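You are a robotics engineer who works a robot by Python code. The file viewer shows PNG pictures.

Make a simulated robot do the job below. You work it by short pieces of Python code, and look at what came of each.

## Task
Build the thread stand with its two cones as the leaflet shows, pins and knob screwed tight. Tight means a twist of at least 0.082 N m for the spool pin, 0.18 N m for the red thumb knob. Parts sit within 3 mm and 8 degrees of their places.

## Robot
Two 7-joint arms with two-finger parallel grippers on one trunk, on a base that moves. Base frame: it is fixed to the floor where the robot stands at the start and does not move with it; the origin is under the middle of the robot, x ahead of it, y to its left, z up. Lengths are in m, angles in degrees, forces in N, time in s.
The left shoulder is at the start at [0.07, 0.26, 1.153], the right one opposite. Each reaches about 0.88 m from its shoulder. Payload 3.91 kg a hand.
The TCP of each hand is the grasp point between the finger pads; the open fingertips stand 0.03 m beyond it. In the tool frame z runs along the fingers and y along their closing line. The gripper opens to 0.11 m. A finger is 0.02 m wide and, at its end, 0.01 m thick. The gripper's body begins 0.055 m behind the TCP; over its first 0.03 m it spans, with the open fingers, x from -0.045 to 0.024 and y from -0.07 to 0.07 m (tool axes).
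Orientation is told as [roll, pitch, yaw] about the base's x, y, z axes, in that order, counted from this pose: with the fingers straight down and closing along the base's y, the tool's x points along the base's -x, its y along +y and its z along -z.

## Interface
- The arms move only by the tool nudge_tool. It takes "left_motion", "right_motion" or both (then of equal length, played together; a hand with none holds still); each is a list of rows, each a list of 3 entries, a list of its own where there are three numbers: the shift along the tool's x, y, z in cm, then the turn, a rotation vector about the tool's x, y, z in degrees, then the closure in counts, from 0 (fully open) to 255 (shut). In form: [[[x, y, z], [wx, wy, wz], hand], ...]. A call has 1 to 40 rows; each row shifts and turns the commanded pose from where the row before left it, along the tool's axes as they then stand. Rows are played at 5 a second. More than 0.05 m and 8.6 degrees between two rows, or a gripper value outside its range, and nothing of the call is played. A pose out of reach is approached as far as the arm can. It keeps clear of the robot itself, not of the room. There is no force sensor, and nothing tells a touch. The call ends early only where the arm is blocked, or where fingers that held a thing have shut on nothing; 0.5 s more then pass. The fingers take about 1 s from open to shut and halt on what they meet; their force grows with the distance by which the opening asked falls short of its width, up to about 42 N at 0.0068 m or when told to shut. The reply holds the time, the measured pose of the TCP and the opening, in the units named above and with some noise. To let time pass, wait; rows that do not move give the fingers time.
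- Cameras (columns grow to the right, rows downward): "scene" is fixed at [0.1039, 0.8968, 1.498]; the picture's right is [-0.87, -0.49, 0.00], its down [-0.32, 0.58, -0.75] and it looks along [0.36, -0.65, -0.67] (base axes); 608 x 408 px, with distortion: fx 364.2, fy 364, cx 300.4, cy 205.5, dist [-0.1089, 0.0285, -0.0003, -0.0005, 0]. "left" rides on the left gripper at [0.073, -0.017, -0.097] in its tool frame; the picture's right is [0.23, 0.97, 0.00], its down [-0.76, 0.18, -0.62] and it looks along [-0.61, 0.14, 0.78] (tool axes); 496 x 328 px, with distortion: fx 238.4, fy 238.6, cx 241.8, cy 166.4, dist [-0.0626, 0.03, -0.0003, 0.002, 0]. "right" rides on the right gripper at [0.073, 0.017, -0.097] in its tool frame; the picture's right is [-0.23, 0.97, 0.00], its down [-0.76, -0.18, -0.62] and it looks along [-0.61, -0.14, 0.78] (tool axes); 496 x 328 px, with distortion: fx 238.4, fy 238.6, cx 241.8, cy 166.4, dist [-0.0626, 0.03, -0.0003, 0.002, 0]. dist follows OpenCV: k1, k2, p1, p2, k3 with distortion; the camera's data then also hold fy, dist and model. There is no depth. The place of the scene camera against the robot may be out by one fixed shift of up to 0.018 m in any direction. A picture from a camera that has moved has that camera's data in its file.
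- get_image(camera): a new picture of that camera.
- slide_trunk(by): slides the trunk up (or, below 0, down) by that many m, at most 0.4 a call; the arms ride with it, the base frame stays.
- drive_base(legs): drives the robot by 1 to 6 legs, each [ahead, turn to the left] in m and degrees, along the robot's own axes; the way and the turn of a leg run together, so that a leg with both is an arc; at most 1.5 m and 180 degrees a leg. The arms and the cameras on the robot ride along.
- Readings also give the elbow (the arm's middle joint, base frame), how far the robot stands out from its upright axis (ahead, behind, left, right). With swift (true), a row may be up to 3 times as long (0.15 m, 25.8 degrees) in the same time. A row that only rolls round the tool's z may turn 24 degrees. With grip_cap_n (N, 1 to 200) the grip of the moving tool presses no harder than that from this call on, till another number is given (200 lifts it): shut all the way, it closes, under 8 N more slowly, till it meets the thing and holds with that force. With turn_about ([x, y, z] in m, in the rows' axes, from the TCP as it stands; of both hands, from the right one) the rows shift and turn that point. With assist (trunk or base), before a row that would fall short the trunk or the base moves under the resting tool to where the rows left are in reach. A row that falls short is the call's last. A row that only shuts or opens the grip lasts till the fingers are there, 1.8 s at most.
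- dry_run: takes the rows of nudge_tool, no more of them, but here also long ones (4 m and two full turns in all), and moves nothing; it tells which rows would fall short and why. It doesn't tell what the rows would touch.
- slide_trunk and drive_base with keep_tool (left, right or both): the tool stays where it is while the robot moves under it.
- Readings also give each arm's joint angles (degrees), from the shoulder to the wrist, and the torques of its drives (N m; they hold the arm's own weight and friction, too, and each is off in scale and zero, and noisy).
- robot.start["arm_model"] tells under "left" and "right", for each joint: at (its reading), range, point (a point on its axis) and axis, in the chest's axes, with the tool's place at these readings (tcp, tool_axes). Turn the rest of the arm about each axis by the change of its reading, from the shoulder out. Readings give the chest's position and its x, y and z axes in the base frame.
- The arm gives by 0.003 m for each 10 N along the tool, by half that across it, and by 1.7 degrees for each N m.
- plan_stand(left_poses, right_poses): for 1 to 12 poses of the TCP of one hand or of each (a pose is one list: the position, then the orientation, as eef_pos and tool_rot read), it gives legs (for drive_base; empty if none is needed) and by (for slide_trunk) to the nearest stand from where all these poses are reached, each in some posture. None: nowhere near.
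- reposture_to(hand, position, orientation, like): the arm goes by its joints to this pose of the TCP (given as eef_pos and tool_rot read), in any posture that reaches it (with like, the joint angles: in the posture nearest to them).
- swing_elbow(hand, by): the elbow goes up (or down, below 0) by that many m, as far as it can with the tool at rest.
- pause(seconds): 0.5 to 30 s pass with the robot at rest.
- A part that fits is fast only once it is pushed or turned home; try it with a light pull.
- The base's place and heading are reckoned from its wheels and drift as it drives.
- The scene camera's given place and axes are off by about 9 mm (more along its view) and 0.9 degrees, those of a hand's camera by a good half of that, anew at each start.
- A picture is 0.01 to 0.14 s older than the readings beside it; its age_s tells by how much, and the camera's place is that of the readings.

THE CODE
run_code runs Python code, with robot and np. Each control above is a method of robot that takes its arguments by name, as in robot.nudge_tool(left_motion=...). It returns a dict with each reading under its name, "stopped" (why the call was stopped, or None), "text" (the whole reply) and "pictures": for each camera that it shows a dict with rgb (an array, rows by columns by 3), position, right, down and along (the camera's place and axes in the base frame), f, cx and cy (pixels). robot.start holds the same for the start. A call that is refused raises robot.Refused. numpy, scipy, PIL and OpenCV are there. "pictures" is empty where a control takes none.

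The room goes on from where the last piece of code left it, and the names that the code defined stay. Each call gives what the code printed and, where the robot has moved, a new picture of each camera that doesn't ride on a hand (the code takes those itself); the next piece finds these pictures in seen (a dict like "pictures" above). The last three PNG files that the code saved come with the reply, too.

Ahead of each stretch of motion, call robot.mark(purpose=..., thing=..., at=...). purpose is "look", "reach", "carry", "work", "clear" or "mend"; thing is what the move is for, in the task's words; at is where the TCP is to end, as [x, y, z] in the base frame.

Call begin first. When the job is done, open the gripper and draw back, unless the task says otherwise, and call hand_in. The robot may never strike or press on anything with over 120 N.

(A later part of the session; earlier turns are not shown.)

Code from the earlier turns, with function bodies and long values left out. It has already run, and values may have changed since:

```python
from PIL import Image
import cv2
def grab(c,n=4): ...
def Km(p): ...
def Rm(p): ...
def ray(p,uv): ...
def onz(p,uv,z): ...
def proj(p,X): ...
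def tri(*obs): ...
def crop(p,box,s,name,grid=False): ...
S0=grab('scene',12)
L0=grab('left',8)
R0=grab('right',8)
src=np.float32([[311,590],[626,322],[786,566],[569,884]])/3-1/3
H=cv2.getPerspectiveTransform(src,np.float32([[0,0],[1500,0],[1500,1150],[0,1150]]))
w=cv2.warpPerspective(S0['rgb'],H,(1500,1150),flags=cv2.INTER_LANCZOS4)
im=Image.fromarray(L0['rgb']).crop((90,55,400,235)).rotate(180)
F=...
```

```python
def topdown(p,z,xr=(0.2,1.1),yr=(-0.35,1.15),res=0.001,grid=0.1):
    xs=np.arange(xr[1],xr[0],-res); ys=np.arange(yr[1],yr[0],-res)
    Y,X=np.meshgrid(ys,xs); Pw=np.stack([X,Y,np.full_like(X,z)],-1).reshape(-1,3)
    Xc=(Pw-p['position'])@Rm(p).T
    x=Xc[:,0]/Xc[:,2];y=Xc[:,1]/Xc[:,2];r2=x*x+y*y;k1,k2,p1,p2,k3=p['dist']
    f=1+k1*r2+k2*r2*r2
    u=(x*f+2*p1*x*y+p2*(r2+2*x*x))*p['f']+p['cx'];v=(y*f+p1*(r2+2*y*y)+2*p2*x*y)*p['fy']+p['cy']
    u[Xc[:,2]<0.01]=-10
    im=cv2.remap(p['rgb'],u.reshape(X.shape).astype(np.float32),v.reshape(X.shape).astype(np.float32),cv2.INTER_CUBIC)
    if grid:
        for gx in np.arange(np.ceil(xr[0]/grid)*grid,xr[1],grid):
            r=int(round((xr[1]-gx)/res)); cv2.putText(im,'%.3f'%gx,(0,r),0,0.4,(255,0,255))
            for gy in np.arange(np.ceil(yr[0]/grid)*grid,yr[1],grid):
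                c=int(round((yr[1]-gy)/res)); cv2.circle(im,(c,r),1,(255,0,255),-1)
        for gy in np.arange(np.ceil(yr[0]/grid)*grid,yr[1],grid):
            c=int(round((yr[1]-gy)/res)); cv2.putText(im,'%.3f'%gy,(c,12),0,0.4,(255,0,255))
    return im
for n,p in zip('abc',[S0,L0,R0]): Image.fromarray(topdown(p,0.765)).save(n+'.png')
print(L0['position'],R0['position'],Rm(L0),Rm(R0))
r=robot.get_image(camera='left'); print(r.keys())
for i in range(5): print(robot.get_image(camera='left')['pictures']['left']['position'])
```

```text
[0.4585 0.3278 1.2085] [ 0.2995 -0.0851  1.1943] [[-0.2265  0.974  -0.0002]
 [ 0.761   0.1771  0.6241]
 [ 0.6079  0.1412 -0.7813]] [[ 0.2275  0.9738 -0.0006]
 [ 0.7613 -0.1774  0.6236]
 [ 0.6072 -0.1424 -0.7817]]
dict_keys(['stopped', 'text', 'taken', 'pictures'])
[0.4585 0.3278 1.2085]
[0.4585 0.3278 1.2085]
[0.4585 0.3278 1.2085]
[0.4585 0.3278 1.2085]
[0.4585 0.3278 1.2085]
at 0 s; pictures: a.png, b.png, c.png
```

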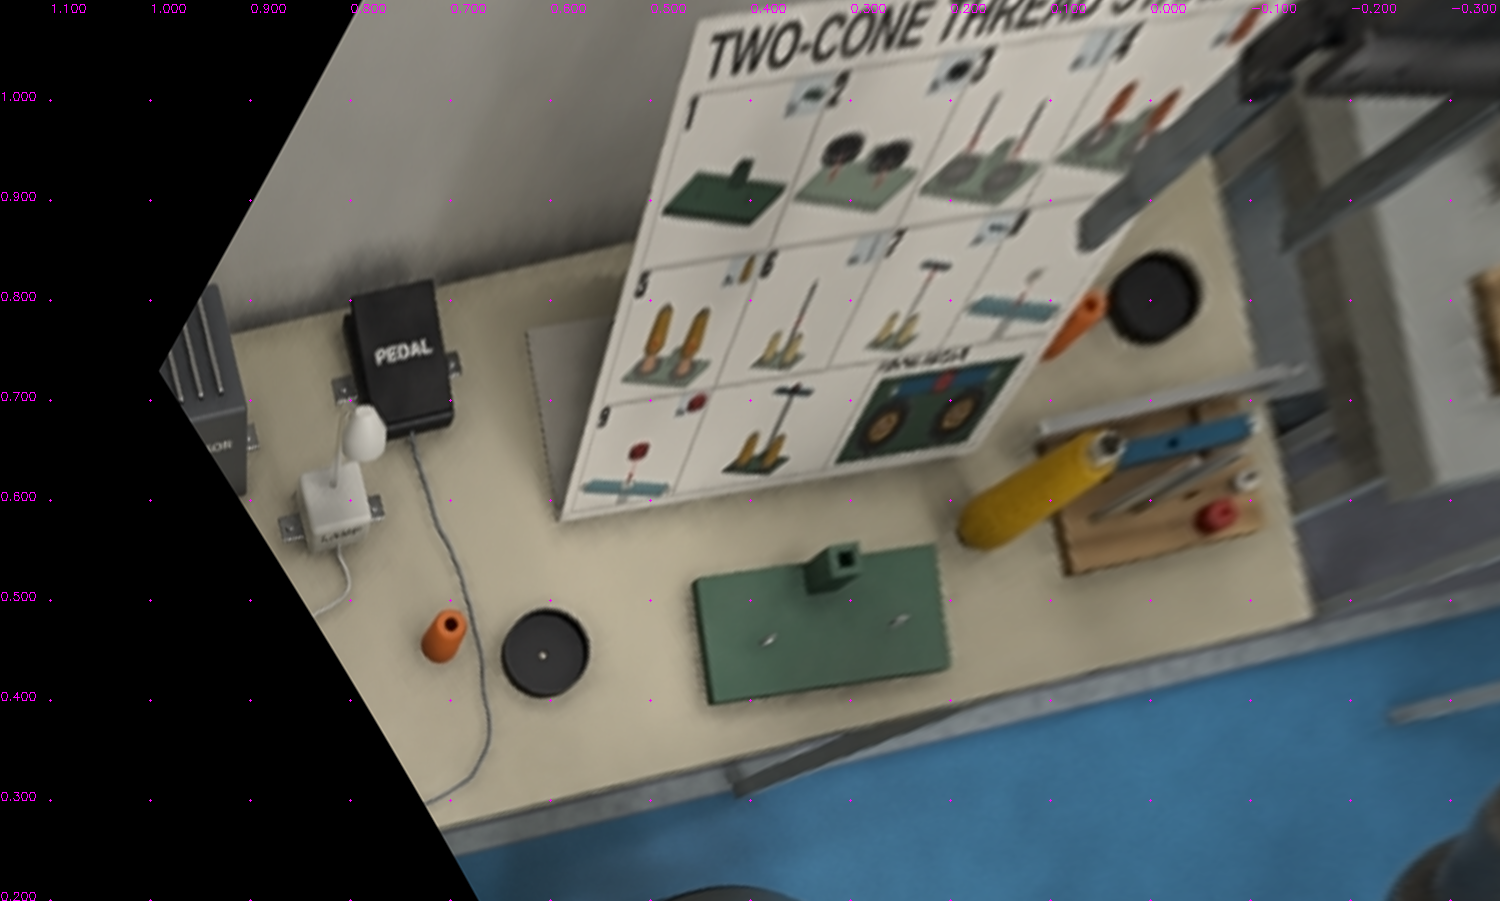

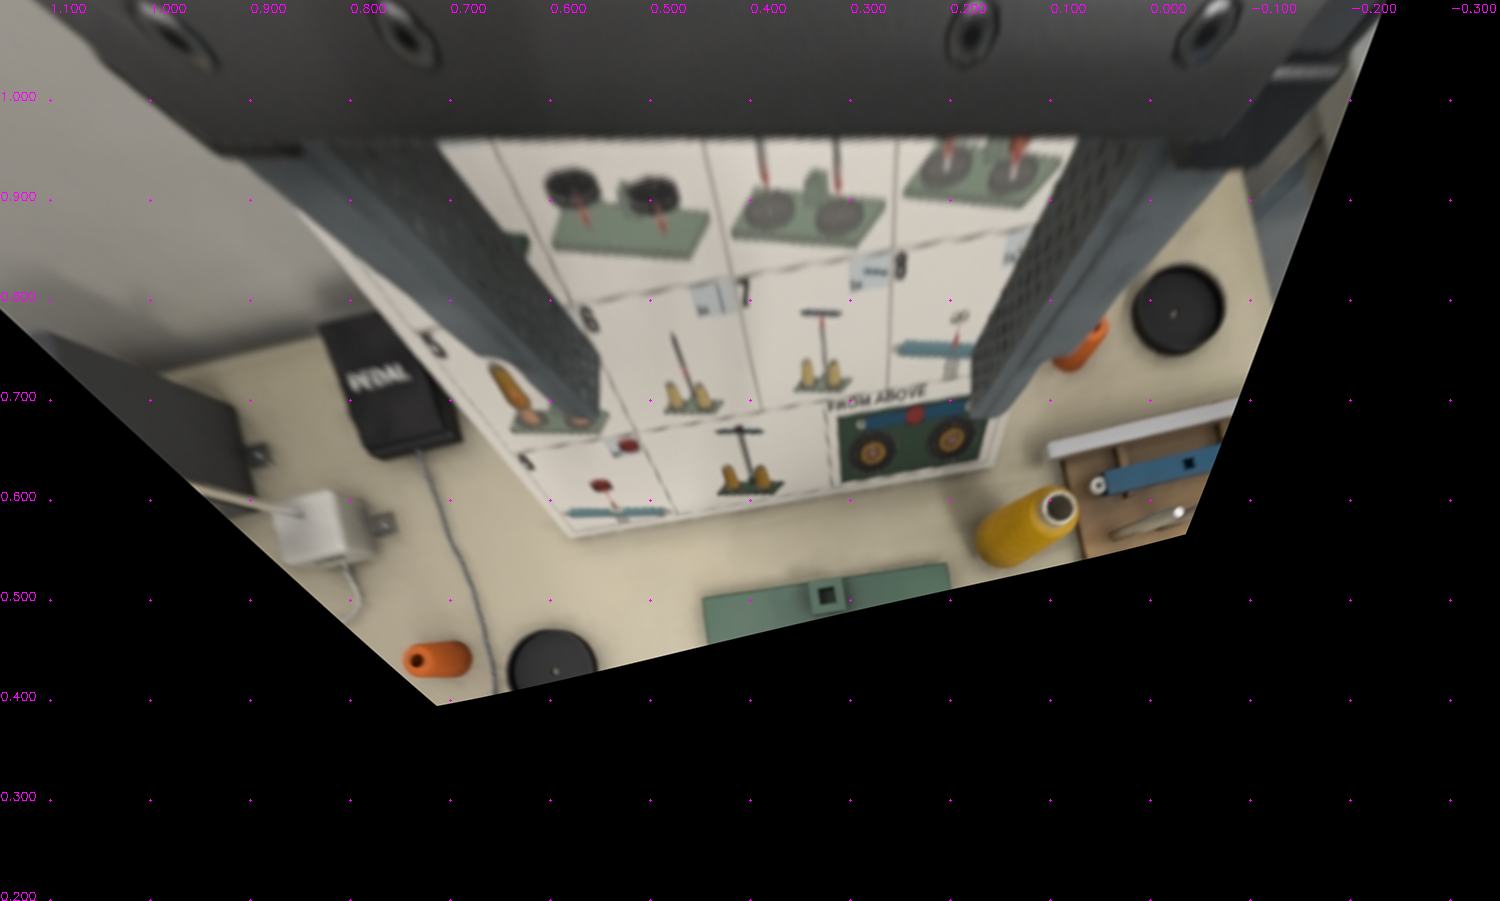

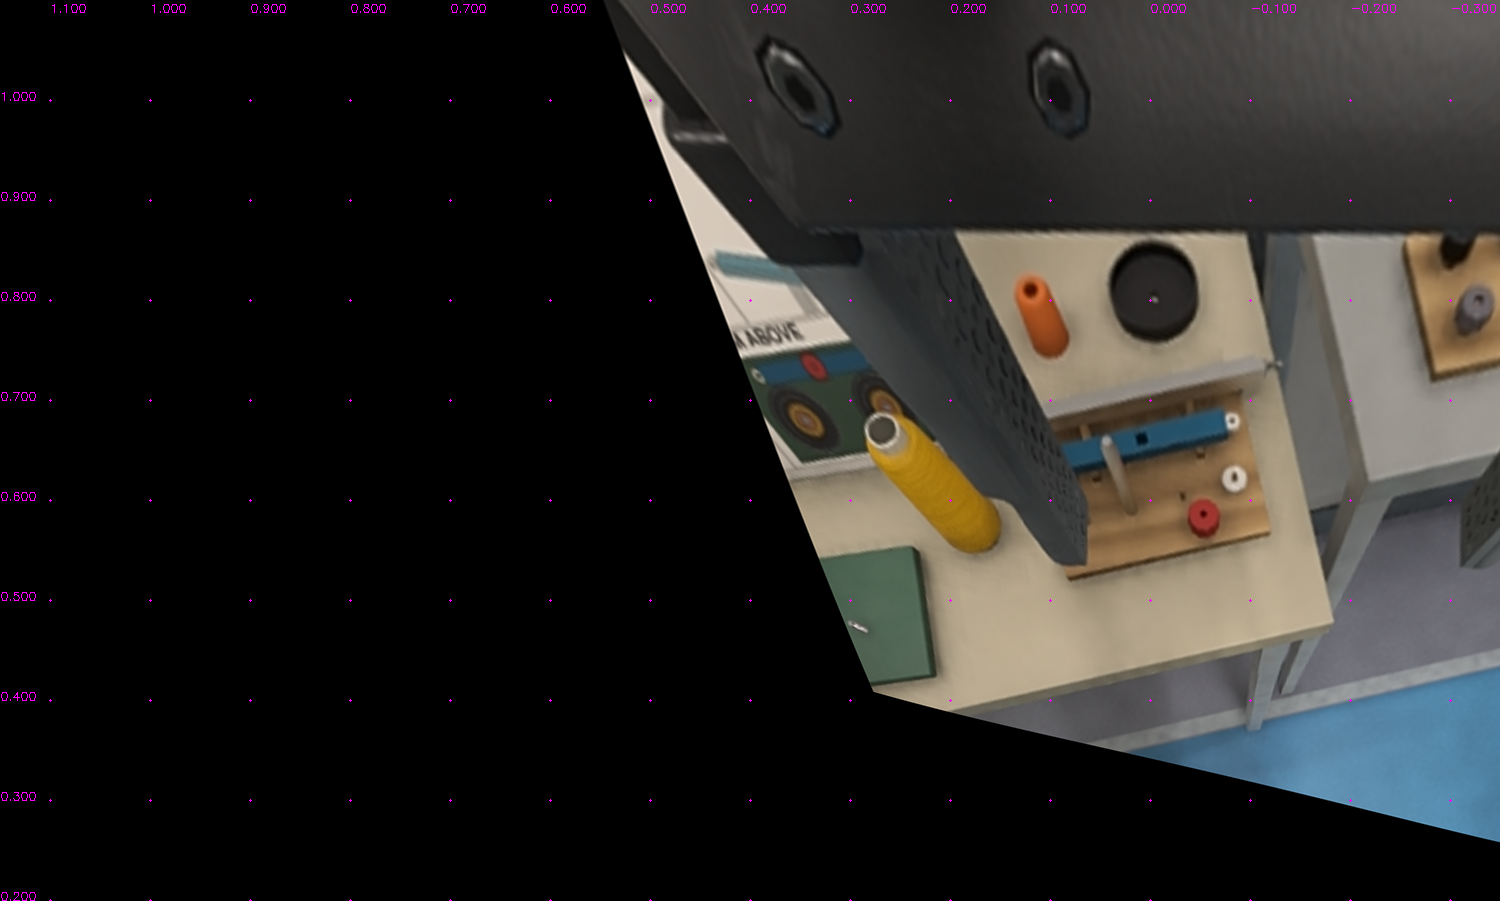

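```python
from scipy.spatial.transform import Rotation as Rot, Slerp
from scipy.optimize import least_squares
AM=robot.start['arm_model']
RT0=np.diag([-1.,1,-1])
def Rrpy(r,p,y): return Rot.from_euler('xyz',[r,p,y],degrees=True).as_matrix()@RT0
def rpy(R): return Rot.from_matrix(R@RT0).as_euler('xyz',degrees=True)
def rod(a,t):
    K=np.array([[0,-a[2],a[1]],[a[2],0,-a[0]],[-a[1],a[0],0]]); return np.eye(3)+np.sin(t)*K+(1-np.cos(t))*K@K
AMn={h:{k:np.array(v,float) for k,v in AM[h].items()} for h in AM}
for h in AMn: AMn[h]['axis']/=np.linalg.norm(AMn[h]['axis'],axis=1,keepdims=True)
def fk(h,q,full=False):
    m=AMn[h];R=np.eye(3);t=np.zeros(3);pts=[];axs=[]
    for i in range(7):
        a=m['axis'][i];p=m['point'][i]
        pts.append(R@p+t);axs.append(R@a)
        Ri=rod(a,np.radians(q[i]-m['at'][i])); t=t+R@(p-Ri@p); R=R@Ri
    X=R@m['tcp']+t; Rt=R@m['tool_axes'].T
    return (X,Rt,np.array(pts),np.array(axs)) if full else (X,Rt)
def ik(h,X,Rt,q0,free7=False,margin=2,it=80):
    m=AMn[h];lo=m['range'][:,0]+margin;hi=m['range'][:,1]-margin
    if free7: lo=lo.copy();hi=hi.copy();lo[6]=-720;hi[6]=720
    q=np.clip(np.array(q0,float),lo,hi)
    for k in range(it):
        x,r,pts,axs=fk(h,q,True)
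        e=np.r_[X-x,0.3*Rot.from_matrix(Rt@r.T).as_rotvec()]
        if np.linalg.norm(e)<3e-4: return q,True
        J=np.r_[np.cross(axs,x-pts).T,0.3*axs.T]
        for _ in range(2):
            dq=J.T@np.linalg.solve(J@J.T+1e-4*np.eye(6),e)
            bad=((q<=lo)&(dq<0))|((q>=hi)&(dq>0))
            if not bad.any():break
            J[:,bad]=0
        dq=np.degrees(dq); dq*=min(1,15/max(1e-9,np.abs(dq).max()))
        q=np.clip(q+dq,lo,hi)
    return q,False
def Rz(d): return rod(np.array([0,0,1.]),np.radians(d))
def tochest(st,X,R):
    x,y,hd,z=st; A=Rz(hd); return A.T@(np.array(X)-[x,y,z]),A.T@R
rng=np.random.default_rng(0)
def sols(h,st,X,R,n=12,free7=False):
    x,r=tochest(st,X,R);out=[]
    for i in range(n):
        m=AMn[h];q0=m['at'] if i==0 else rng.uniform(m['range'][:,0],m['range'][:,1])
        q,ok=ik(h,x,r,q0,free7)
        if ok: out.append(q)
    return out
import time;t=time.time()
st=(0.1,0.04,30,1.15)
for name,h,X in [('dishL','left',(0.437,0.6,0.79)),('dishR','right',(0.79,-0.01,0.79)),('knob','right',(0.578,-0.054,0.8)),('studL','right',(0.455,0.39,0.85)),('top','right',(0.51,0.33,1.06))]:
    s=sols(h,st,X,Rrpy(0,0,30),8,True)
    print(name)
    for q in s: print('  ',np.round(q),np.round(fk(h,q,True)[2][3],2))
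print(time.time()-t)
print(robot.plan_stand(left_poses=[[0.437,0.6,0.79,0,0,60],[0.445,0.7,0.8,0,0,30],[0.455,0.39,0.8,0,0,30]],right_poses=[[0.79,-0.01,0.79,0,0,13],[0.578,-0.054,0.8,0,0,13],[0.455,0.39,0.85,0,0,30],[0.51,0.33,1.06,0,0,30]]))
```

```text
dishL
   [  98.   31. -128.   85.  -56.   10.  144.] [0.41 0.43 0.03]
   [ 105.  -12.  145.   88.   38.   16. -166.] [0.44 0.2  0.07]
   [  85.   36. -102.   80.  -75.   -1. -225.] [ 0.39  0.46 -0.03]
dishR
   [  91.   41. -113.   78.  -68.    5. -232.] [ 0.38 -0.49 -0.01]
   [ 102.   35. -139.   82.  -49.   15. -222.] [ 0.39 -0.46  0.04]
   [  83.  -14.   97.   74.   80.   -4. -151.] [ 0.44 -0.2  -0.05]
   [104.  -2. 145.  84.  37.  19. 186.] [ 0.44 -0.26  0.07]
knob
   [  84.   53. -103.  132.  -79.  -15. -192.] [ 0.32 -0.54 -0.03]
   [ 109.   41. -144.  132.  -49.  -14.  168.] [ 0.36 -0.5   0.07]
   [ 109.  -14.  145.  132.   39.  -14. -191.] [ 0.43 -0.18  0.1 ]
studL
   [  92.  -21. -103.   63.  -79.    8. -186.] [ 0.41 -0.1   0.01]
   [  92.  -21. -103.   63.  -78.    8.  175.] [ 0.41 -0.1   0.01]
top
   [ 120.   -8. -101.   77.  -82.   32. -185.] [ 0.39 -0.17  0.18]
   [ 141.  -16. -138.   88.  -25.   50.  203.] [ 0.32 -0.14  0.26]
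1.1384472846984863
{'stopped': None, 'text': 'legs: [[0.0, 63.4], [0.1677, 0.0], [0.0, -48.4]]\nby: -0.1', 'legs': [[0.0, 63.4], [0.1677, 0.0], [0.0, -48.4]], 'by': -0.1, 'pictures': {}}
at 0 s; pictures: scene
```

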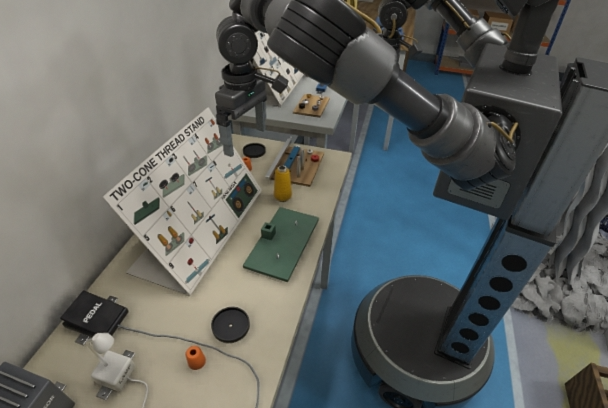

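```python
ST={'r':robot.start}
def upd(r,show=True):
    ST['r']=r
    if show: print(r['text'])
    return r
def big(p,name,s=3):
    im=Image.fromarray(p['rgb']); im.resize((im.width*s,im.height*s),Image.BICUBIC).save(name)
robot.mark(purpose='reach',thing='black dish (stand for both arms)',at=[0.46,0.66,1.11])
r=upd(robot.drive_base(legs=[[0,63],[0.18,0]]))
L1=grab('left',3);R1=grab('right',3)
big(L1,'a.png');big(R1,'b.png')
```

```text
t: 4.7
left_eef_pos: [0.0245, 0.7937, 1.1136]
left_tool_rot: [-0.2, 0.1, 62.6]
left_gripper_width: 0.1102
left_joint angles: [134.9, 35.0, -124.9, 91.6, -83.7, 35.2, 137.3]
left_joint torques: [23.25, -4.99, 7.34, -4.65, -0.25, -0.01, 0.0]
left_elbow: [-0.1787, 0.6488, 1.368]
right_eef_pos: [0.3484, 0.4487, 1.0959]
right_tool_rot: [0.0, 0.1, 62.6]
right_gripper_width: 0.1102
right_joint angles: [122.5, 18.1, -83.7, 125.9, -83.7, 34.5, -158.4]
right_joint torques: [18.57, 0.9, 7.82, -4.23, 0.21, 0.07, -0.06]
right_elbow: [0.57, 0.3378, 1.3544]
trunk travel left (down, up): [-0.663, 0.277]
robot x, y, heading: [0.0833, 0.1639, 62.6]
stands out: [0.587, 0.284, 0.54, 0.415]
chest position: [0.0847, 0.1647, 1.1523]
chest axes: [[0.4602, 0.8878, -0.002], [-0.8878, 0.4602, -0.0003], [0.0007, 0.0019, 1.0]]
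at 5 s; pictures: scene, a.png, b.png
```

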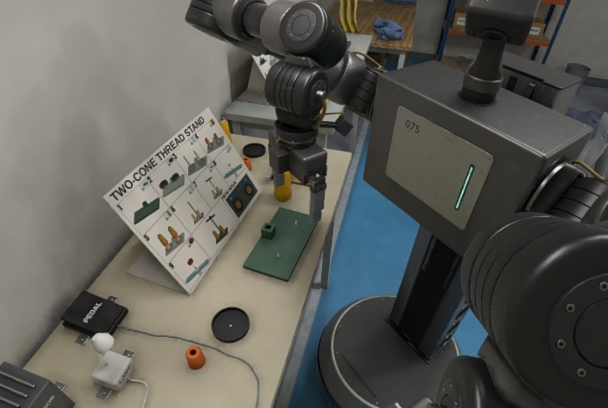

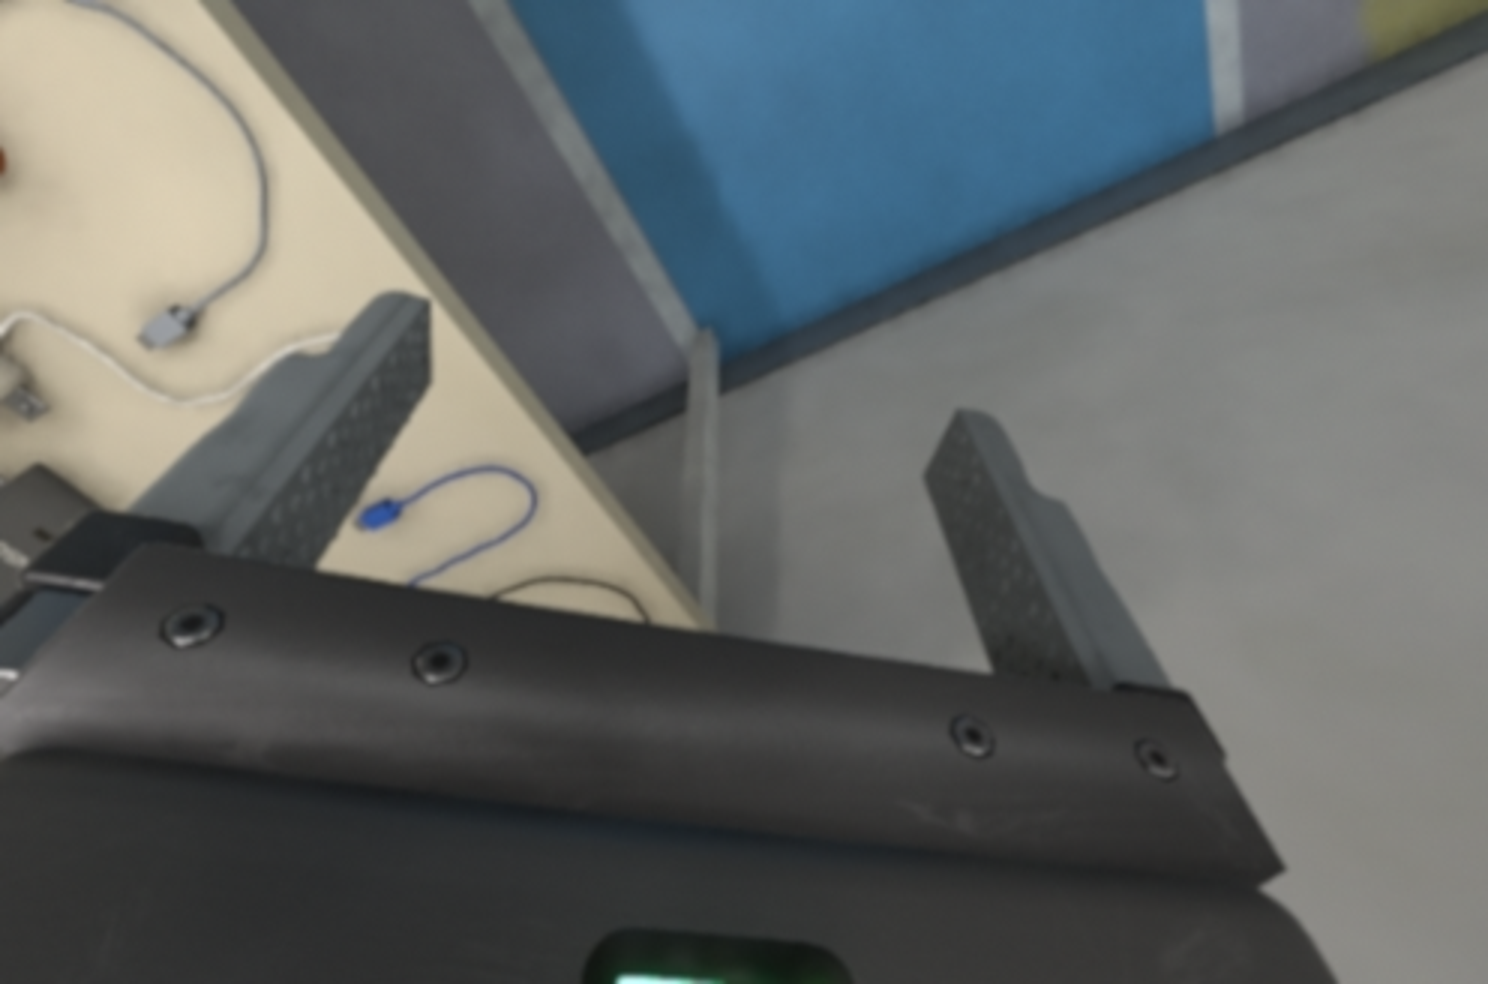

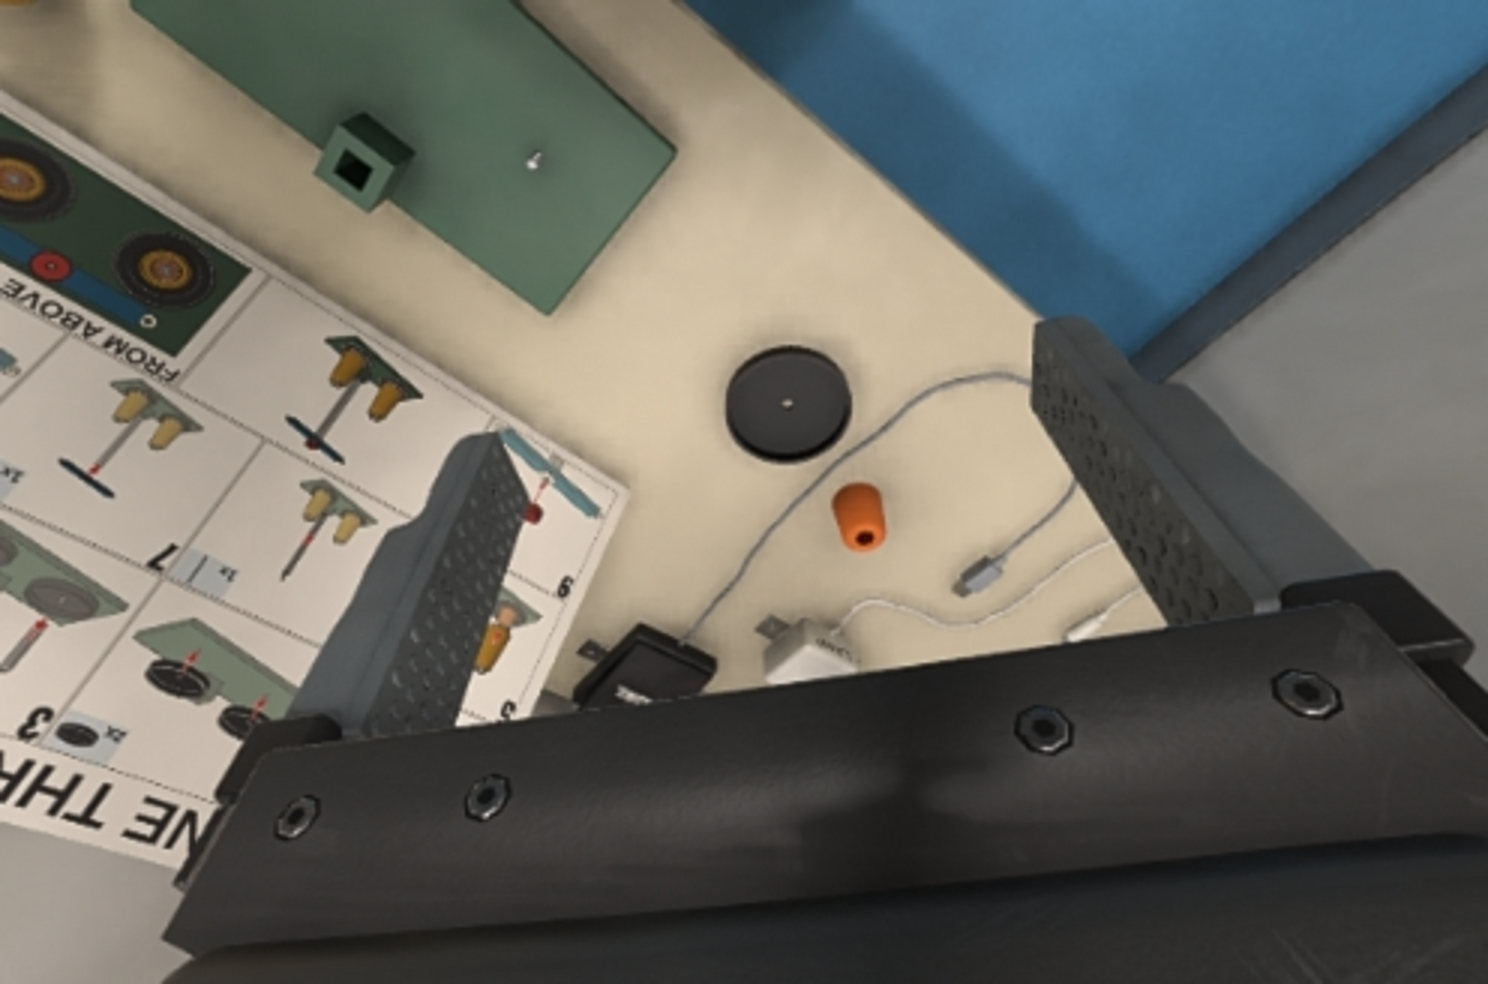

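```python
S1=grab('scene',6)
crop(S1,(180,95,290,200),10,'a.png',10)
print(onz(S1,(223,121),0.885))
w=cv2.warpPerspective(S1['rgb'],H,(1500,1150),flags=cv2.INTER_LANCZOS4)
Image.fromarray(w).save('b.png')
# leaflet top corners: plane through bottom edge, unknown lean -> use perpendicular side edges
BL=onz(S1,(189.5,294),0.765);BR=onz(S1,(261,188.5),0.765);e=(BR-BL)/np.linalg.norm(BR-BL)
for B,uv in [(BL,(103.3,196.3)),(BR,(208.3,107))]:
    d=ray(S1,uv)[0];t=(B-S1['position'])@e/(d@e);print(B,S1['position']+t*d)
```

```text
[0.8859 0.0452 0.885 ]
[0.5806 0.5897 0.765 ] [0.7206 0.6139 1.0336]
[0.6531 0.1709 0.765 ] [0.7958 0.1955 1.0258]
at 5 s; pictures: a.png, b.png
```

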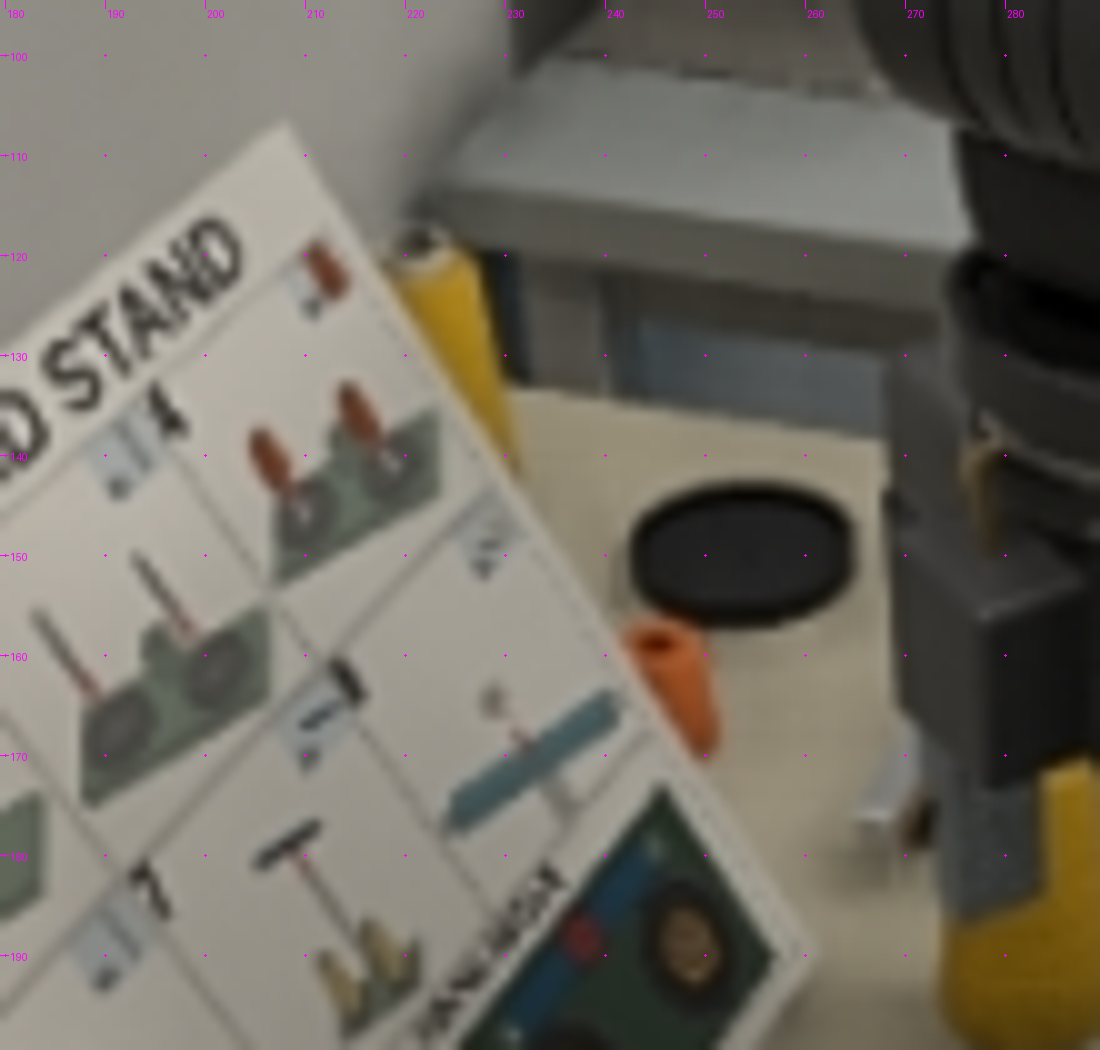

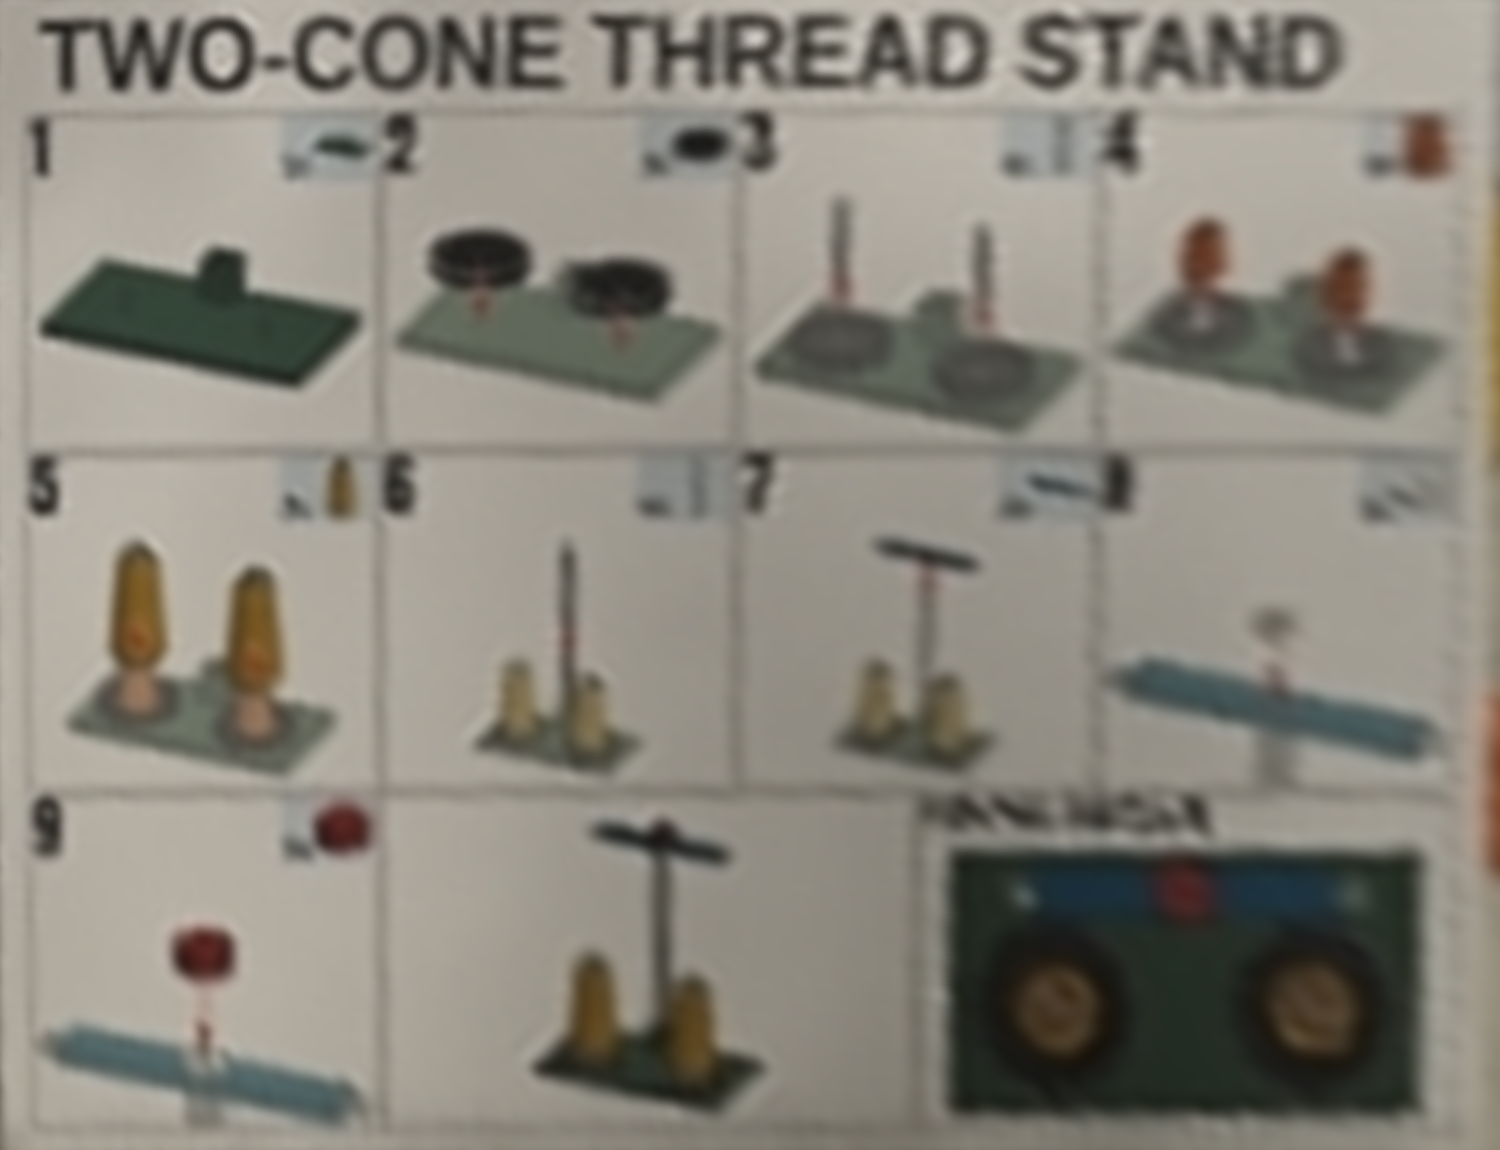

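```python
for st in [(0.097,0.177,22,1.15)]:
  for name,h,X in [('cone2','right',(0.90,0.035,0.86)),('cone2up','right',(0.88,0.035,1.0)),('pin','right',(0.57,0.06,0.85)),('pinup','right',(0.57,0.06,0.98)),('knobup','right',(0.578,-0.054,0.95)),('studL','right',(0.455,0.39,0.85)),('studLup','right',(0.455,0.39,1.0)),('top','right',(0.51,0.33,1.06)),('dishL','left',(0.437,0.6,0.79)),('studL','left',(0.455,0.39,0.8))]:
    x,r_=tochest(st,X,Rrpy(0,0,13));q,ok=ik(h,x,r_,AMn[h]['at'],True)
    print(name,ok,np.round(q))
```

```text
cone2 False [  94.   17. -145.   28.  -61.   48. -239.]
cone2up False [ 108.   17. -145.   30.  -80.   51. -252.]
pin True [  94.   46. -104.  132.  -80.   -6. -176.]
pinup True [ 116.   46. -102.  136.  -82.   17. -172.]
knobup True [ 124.   65. -119.  137.  -82.   12. -191.]
studL True [  95.  -10. -104.   96.  -75.    4. -155.]
studLup True [ 113.   -8.  -94.   98.  -79.   21. -153.]
top True [ 119.    4.  -93.  102.  -82.   28. -161.]
dishL True [  99.   33. -126.  110.  -58.   -3.  154.]
studL True [  97.    5. -119.  113.  -62.   -4.  186.]
at 5 s; pictures: none, as the robot has not moved
```

```python
def ik2(h,X,Rt,q0,free7=False,margin=1,w=1e-5):
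    m=AMn[h];lo=m['range'][:,0]+margin;hi=m['range'][:,1]-margin
    if free7: lo=lo.copy();hi=hi.copy();lo[6]=-720;hi[6]=720
    q0=np.clip(np.array(q0,float),lo+1e-3,hi-1e-3)
    def f(q):
        x,r=fk(h,q);return np.r_[X-x,0.3*Rot.from_matrix(Rt@r.T).as_rotvec(),w*(q-q0)]
    s=least_squares(f,q0,bounds=(lo,hi),x_scale=50,max_nfev=60)
    return s.x,np.linalg.norm(s.fun[:6])
for st in [(0.097,0.177,22,1.15),(0.11,0.188,22,1.15),(0.11,0.188,22,1.07),(0.11,0.188,18,1.07),(0.11,0.19,28,1.15)]:
  print(st)
  for name,h,X,pt in [('cone2','right',(0.895,0.035,0.86),0),('cone2up','right',(0.89,0.035,0.92),0),('cone2t','right',(0.895,0.035,0.86),-10),('pinup','right',(0.57,0.06,0.95),0),('knobup','right',(0.578,-0.054,0.92),0),('studLup','right',(0.455,0.39,1.0),0)]:
    x,r_=tochest(st,X,Rrpy(0,pt,13));q,e=ik2(h,x,r_,AMn[h]['at'],True)
    print('  ',name,round(e,4),np.round(q))
```

```text
(0.097, 0.177, 22, 1.15)
   cone2 0.0001 [  95.   17. -146.   29.  -61.   48. -238.]
   cone2up 0.0 [ 103.   19. -146.   36.  -65.   48. -239.]
   cone2t 0.0 [  99.   30. -128.   53.  -58.   20. -232.]
   pinup 0.0 [ 109.   47. -101.  136.  -83.   12. -172.]
   knobup 0.0 [ 114.   66. -112.  137.  -83.    6. -192.]
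   studLup 0.0 [ 113.   -8.  -95.   99.  -78.   22. -153.]
(0.11, 0.188, 22, 1.15)
   cone2 0.0 [  99.   23. -143.   43.  -58.   41. -233.]
   cone2up 0.0 [ 106.   24. -141.   46.  -65.   41. -237.]
   cone2t 0.0 [  96.   35. -115.   56.  -66.   11. -237.]
   pinup 0.0 [ 110.   48. -100.  140.  -83.   12. -170.]
   knobup 0.0 [ 116.   68. -114.  140.  -83.    6. -191.]
   studLup 0.0 [ 113.   -7.  -93.  103.  -78.   21. -149.]
(0.11, 0.188, 22, 1.07)
   cone2 0.0 [ 107.   22. -146.   44.  -64.   46. -236.]
   cone2up 0.0 [ 111.   20. -146.   39.  -74.   50. -245.]
   cone2t 0.0 [ 111.   33. -133.   62.  -61.   23. -229.]
   pinup 0.0 [ 124.   48. -101.  138.  -83.   26. -172.]
   knobup 0.0 [ 140.   65. -124.  140.  -83.   21. -191.]
   studLup 0.0 [ 122.   -7.  -89.   98.  -81.   31. -153.]
(0.11, 0.188, 18, 1.07)
   cone2 0.0044 [ 101.   13. -146.   28.  -71.   52. -246.]
   cone2up 0.0087 [ 108.   13. -146.   30.  -76.   53. -249.]
   cone2t 0.0 [ 107.   26. -129.   53.  -64.   25. -233.]
   pinup 0.0 [ 122.   43.  -99.  134.  -83.   25. -175.]
   knobup 0.0 [ 131.   60. -116.  136.  -83.   21. -192.]
   studLup 0.0 [ 124.  -11.  -90.   94.  -80.   32. -157.]
(0.11, 0.19, 28, 1.15)
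   cone2 0.0 [ 104.   35. -144.   56.  -56.   34. -229.]
   cone2up 0.0 [ 110.   36. -139.   58.  -66.   33. -234.]
   cone2t 0.0 [ 104.   45. -130.   69.  -57.   13. -228.]
   pinup 0.0052 [ 139.   45. -146.  143.  -54.    8. -171.]
   knobup 0.0041 [ 144.   74. -146.  143.  -78.    6. -192.]
   studLup 0.0 [ 112.   -1.  -92.  110.  -80.   20. -143.]
at 5 s; pictures: none, as the robot has not moved
```

```python
robot.mark(purpose='reach',thing='black dish (stand for both arms)',at=[0.465,0.70,1.11])
r=upd(robot.drive_base(legs=[[0.025,-40.6]]))
VIEWS={}
def snap(c,name,n=4):
    p=grab(c,n);p['cam']=c
    if c!='scene':
        p['tcp']=np.array(ST['r'][c+'_eef_pos']);p['rot']=np.array(ST['r'][c+'_tool_rot']);p['w']=ST['r'][c+'_gripper_width'];p['r']={k:v for k,v in ST['r'].items() if k!='pictures'}
    VIEWS[name]=p;return p
L2=snap('left','L2');R2=snap('right','R2')
big(L2,'a.png');big(R2,'b.png')
for p in (L2,R2):
    Rt=Rrpy(*p['rot']);print(Rt.T@(p['position']-p['tcp']),Rm(p)@Rt)
for p,t,ro in [(L1,[0.0245, 0.7937, 1.1136],[-0.2, 0.1, 62.6]),(R1,[0.3484, 0.4487, 1.0959],[0,0.1,62.6])]:
    Rt=Rrpy(*ro);print(Rt.T@(p['position']-t),Rm(p)@Rt)
```

```text
t: 7.2
left_eef_pos: [0.4648, 0.6965, 1.1129]
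left_tool_rot: [-0.1, 0.0, 22.1]
left_gripper_width: 0.1102
left_joint angles: [134.9, 35.0, -124.8, 91.6, -83.8, 35.2, 137.3]
left_joint torques: [23.22, -4.46, 7.76, -4.04, 0.05, -0.09, 0.08]
left_elbow: [0.22, 0.7193, 1.371]
right_eef_pos: [0.4871, 0.2245, 1.0966]
right_tool_rot: [0.0, -0.1, 22.1]
right_gripper_width: 0.1102
right_joint angles: [122.5, 18.1, -83.7, 126.0, -83.7, 34.4, -158.4]
right_joint torques: [18.54, 0.78, 7.68, -4.39, 0.2, -0.04, -0.01]
right_elbow: [0.5858, -0.0008, 1.3565]
trunk travel left (down, up): [-0.663, 0.277]
robot x, y, heading: [0.1018, 0.181, 22.2]
stands out: [0.585, 0.284, 0.541, 0.414]
chest position: [0.1023, 0.1785, 1.154]
chest axes: [[0.9264, 0.3766, 0.0001], [-0.3766, 0.9264, -0.0006], [-0.0003, 0.0006, 1.0]]
[ 0.0736 -0.0155 -0.0966] [[ 0.2294  0.9733  0.001 ]
 [-0.7609  0.18   -0.6234]
 [-0.6069  0.1422  0.7819]]
[ 0.0723  0.0185 -0.097 ] [[-0.2275  0.9738  0.001 ]
 [-0.763  -0.1776 -0.6215]
 [-0.605  -0.1421  0.7834]]
[ 0.0731 -0.0166 -0.0954] [[ 0.2267  0.974  -0.0023]
 [-0.7625  0.176  -0.6226]
 [-0.606   0.1429  0.7825]]
[ 0.0752  0.0167 -0.0994] [[-0.2284  0.9736 -0.0004]
 [-0.7618 -0.179  -0.6225]
 [-0.6062 -0.1418  0.7826]]
at 7 s; pictures: scene, a.png, b.png
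```

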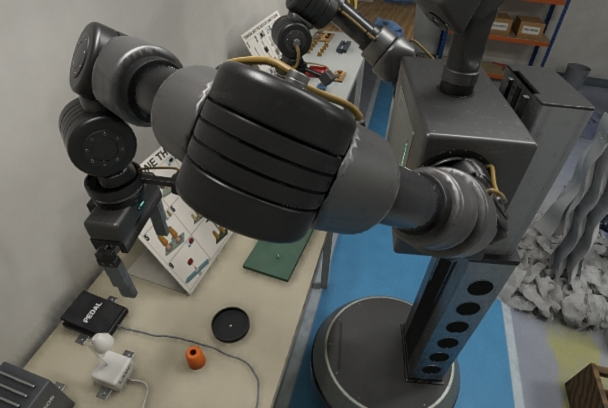

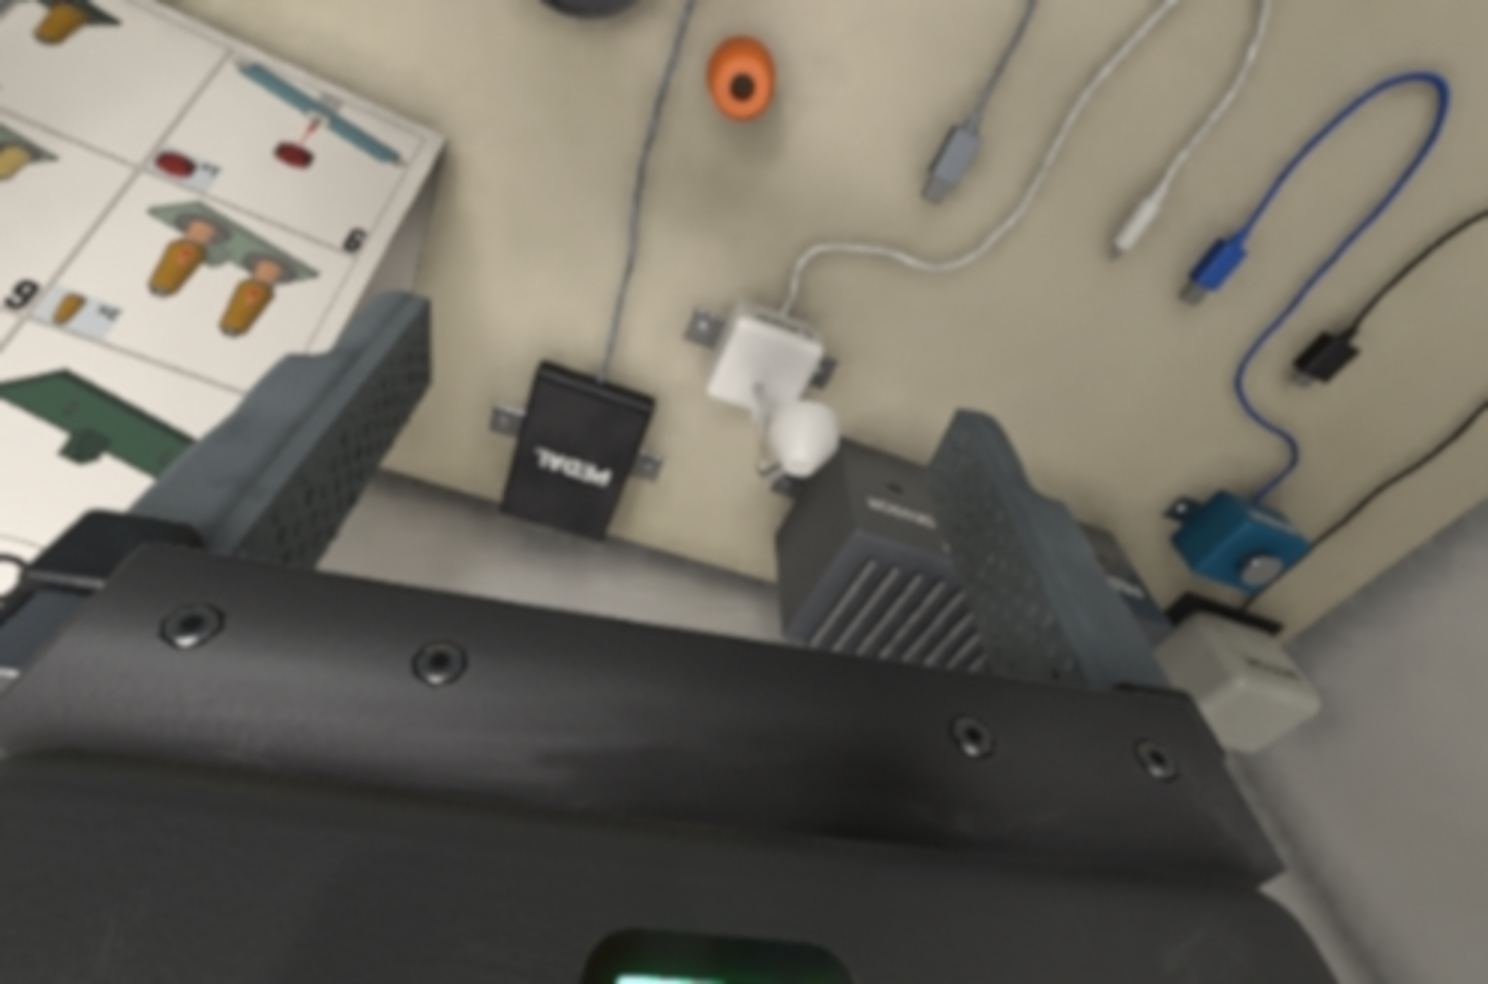

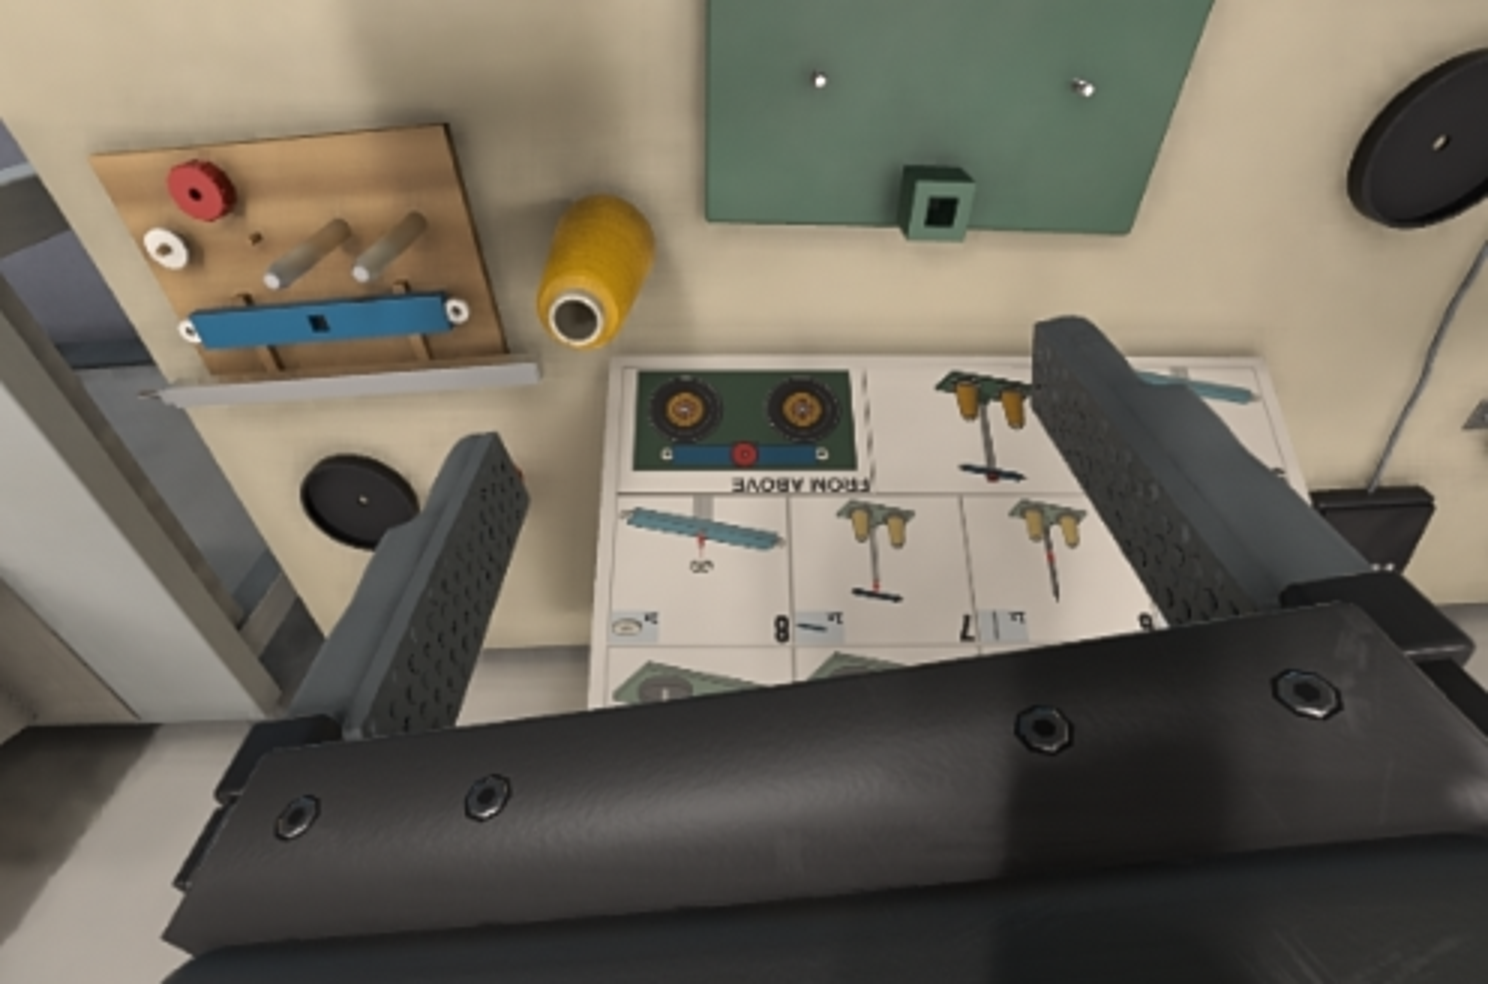

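```python
from scipy.ndimage import uniform_filter1d
CMD={h:np.r_[ST['r'][h+'_eef_pos'],0,0,22.1] for h in ('left','right')}
GR={'left':0,'right':0}
MOUNT={'left':np.array([0.073,-0.017,-0.097]),'right':np.array([0.073,0.017,-0.097])}
LOG=[]
def cnt(w): return float(np.clip(255*(1-w/0.11),0,255))
def traj(h,wps,v=0.036,w=8.2,sm=2.0,start=None):
    # wps: list of [x,y,z,r,p,yaw(,grip counts or None(,speed m/row))]
    cur=np.r_[CMD[h],GR[h]] if start is None else np.array(start,float);N=20;out=[cur.copy()]
    for wp in wps:
        g=wp[6] if len(wp)>6 and wp[6] is not None else cur[6]; vv=wp[7] if len(wp)>7 else v
        nx=np.r_[np.array(wp[:6],float),g];d=nx-cur
        T=max(np.linalg.norm(d[:3])/vv,np.linalg.norm(d[3:6])/w,0.05);n=int(np.ceil(T*N))
        out+=[cur+d*(i+1)/n for i in range(n)];cur=nx
    out=np.array(out);k=max(1,int(sm*N))|1
    o=np.r_[np.repeat(out[:1],k//2,0),out,np.repeat(out[-1:],k//2,0)]
    o=uniform_filter1d(o,k,axis=0,mode='nearest');n=max(1,int(np.ceil((len(o)-1)/N)))
    ts=np.linspace(0,len(o)-1,n+1)
    return np.stack([np.interp(ts,np.arange(len(o)),o[:,j]) for j in range(7)],1)
def resamp(T,n):
    ts=np.linspace(0,len(T)-1,n);return np.stack([np.interp(ts,np.arange(len(T)),T[:,j]) for j in range(7)],1)
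def torows(T):
    rows=[]
    for a,b in zip(T[:-1],T[1:]):
        Ra=Rrpy(*a[3:6]);Rb=Rrpy(*b[3:6])
        rows.append([[round(float(x),5) for x in 100*Ra.T@(b[:3]-a[:3])],[round(float(x),5) for x in Rot.from_matrix(Ra.T@Rb).as_rotvec(degrees=True)],int(round(b[6]))])
    return rows
def report(r,hs):
    print('t',r['t'],'stopped',r['stopped'])
    for h in hs:
        e=np.array(r[h+'_eef_pos'])-CMD[h][:3];er=Rot.from_matrix(Rrpy(*r[h+'_tool_rot'])@Rrpy(*CMD[h][3:]).T).as_rotvec(degrees=True)
        print(h,'cmd',np.round(CMD[h],4),'err mm',np.round(e*1000,1),'deg',np.round(er,1),'w',r[h+'_gripper_width'],'\n   q',r[h+'_joint angles'],'tau',r[h+'_joint torques'],'chest z',r['chest position'][2])
    if r['stopped'] or not r['text'].startswith('t:'): print(r['text'])
def play(Ts,dry=False,quiet=False,**kw):
    n=max(len(T) for T in Ts.values());Ts={h:(T if len(T)==n else resamp(T,n)) for h,T in Ts.items()}
    if dry:
        r=robot.dry_run(**{h+'_motion':torows(T if n<=41 else resamp(T,41)) for h,T in Ts.items()});print(n-1,'rows:',r['text']);return r
    for i in range(0,n-1,40):
        r=robot.nudge_tool(**{h+'_motion':torows(T[i:i+41]) for h,T in Ts.items()},**kw);ST['r']=r
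        for h,T in Ts.items(): CMD[h]=T[i:i+41][-1,:6].copy();GR[h]=int(round(T[i:i+41][-1,6]))
        LOG.append(({h:CMD[h].copy() for h in CMD},{k:v for k,v in r.items() if k!='pictures'}))
        if r['stopped']:
            report(r,Ts);raise RuntimeError('stopped: '+str(r['stopped']))
    if not quiet: report(r,Ts)
    return r
def go(left=None,right=None,v=0.036,w=8.2,sm=2.0,dry=False,quiet=False,**kw):
    Ts={h:traj(h,wp,v,w,sm) for h,wp in (('left',left),('right',right)) if wp is not None}
    return play(Ts,dry,quiet,**kw)
def grip(h,c,quiet=False,**kw):
    return play({h:np.array([np.r_[CMD[h],GR[h]],np.r_[CMD[h],c]])},quiet=quiet,**kw)
print(onz(R2,[(480,47.3),(120.3,166),(273,26),(361,29)],0.77),onz(L2,(247,28.7),0.815))
go(left=[[0.45,0.60,0.95,0,0,-40]],right=[[0.62,0.05,1.07,0,0,-30],[0.77,-0.01,0.97,0,0,-60]],dry=True);
```

```text
[[ 0.4362  0.6159  0.77  ]
 [ 0.7887 -0.0108  0.77  ]
 [ 0.4612  0.2709  0.77  ]
 [ 0.4423  0.4093  0.77  ]] [0.4446 0.6923 0.815 ]
14 rows: every row is in reach
at 7 s; pictures: scene
```

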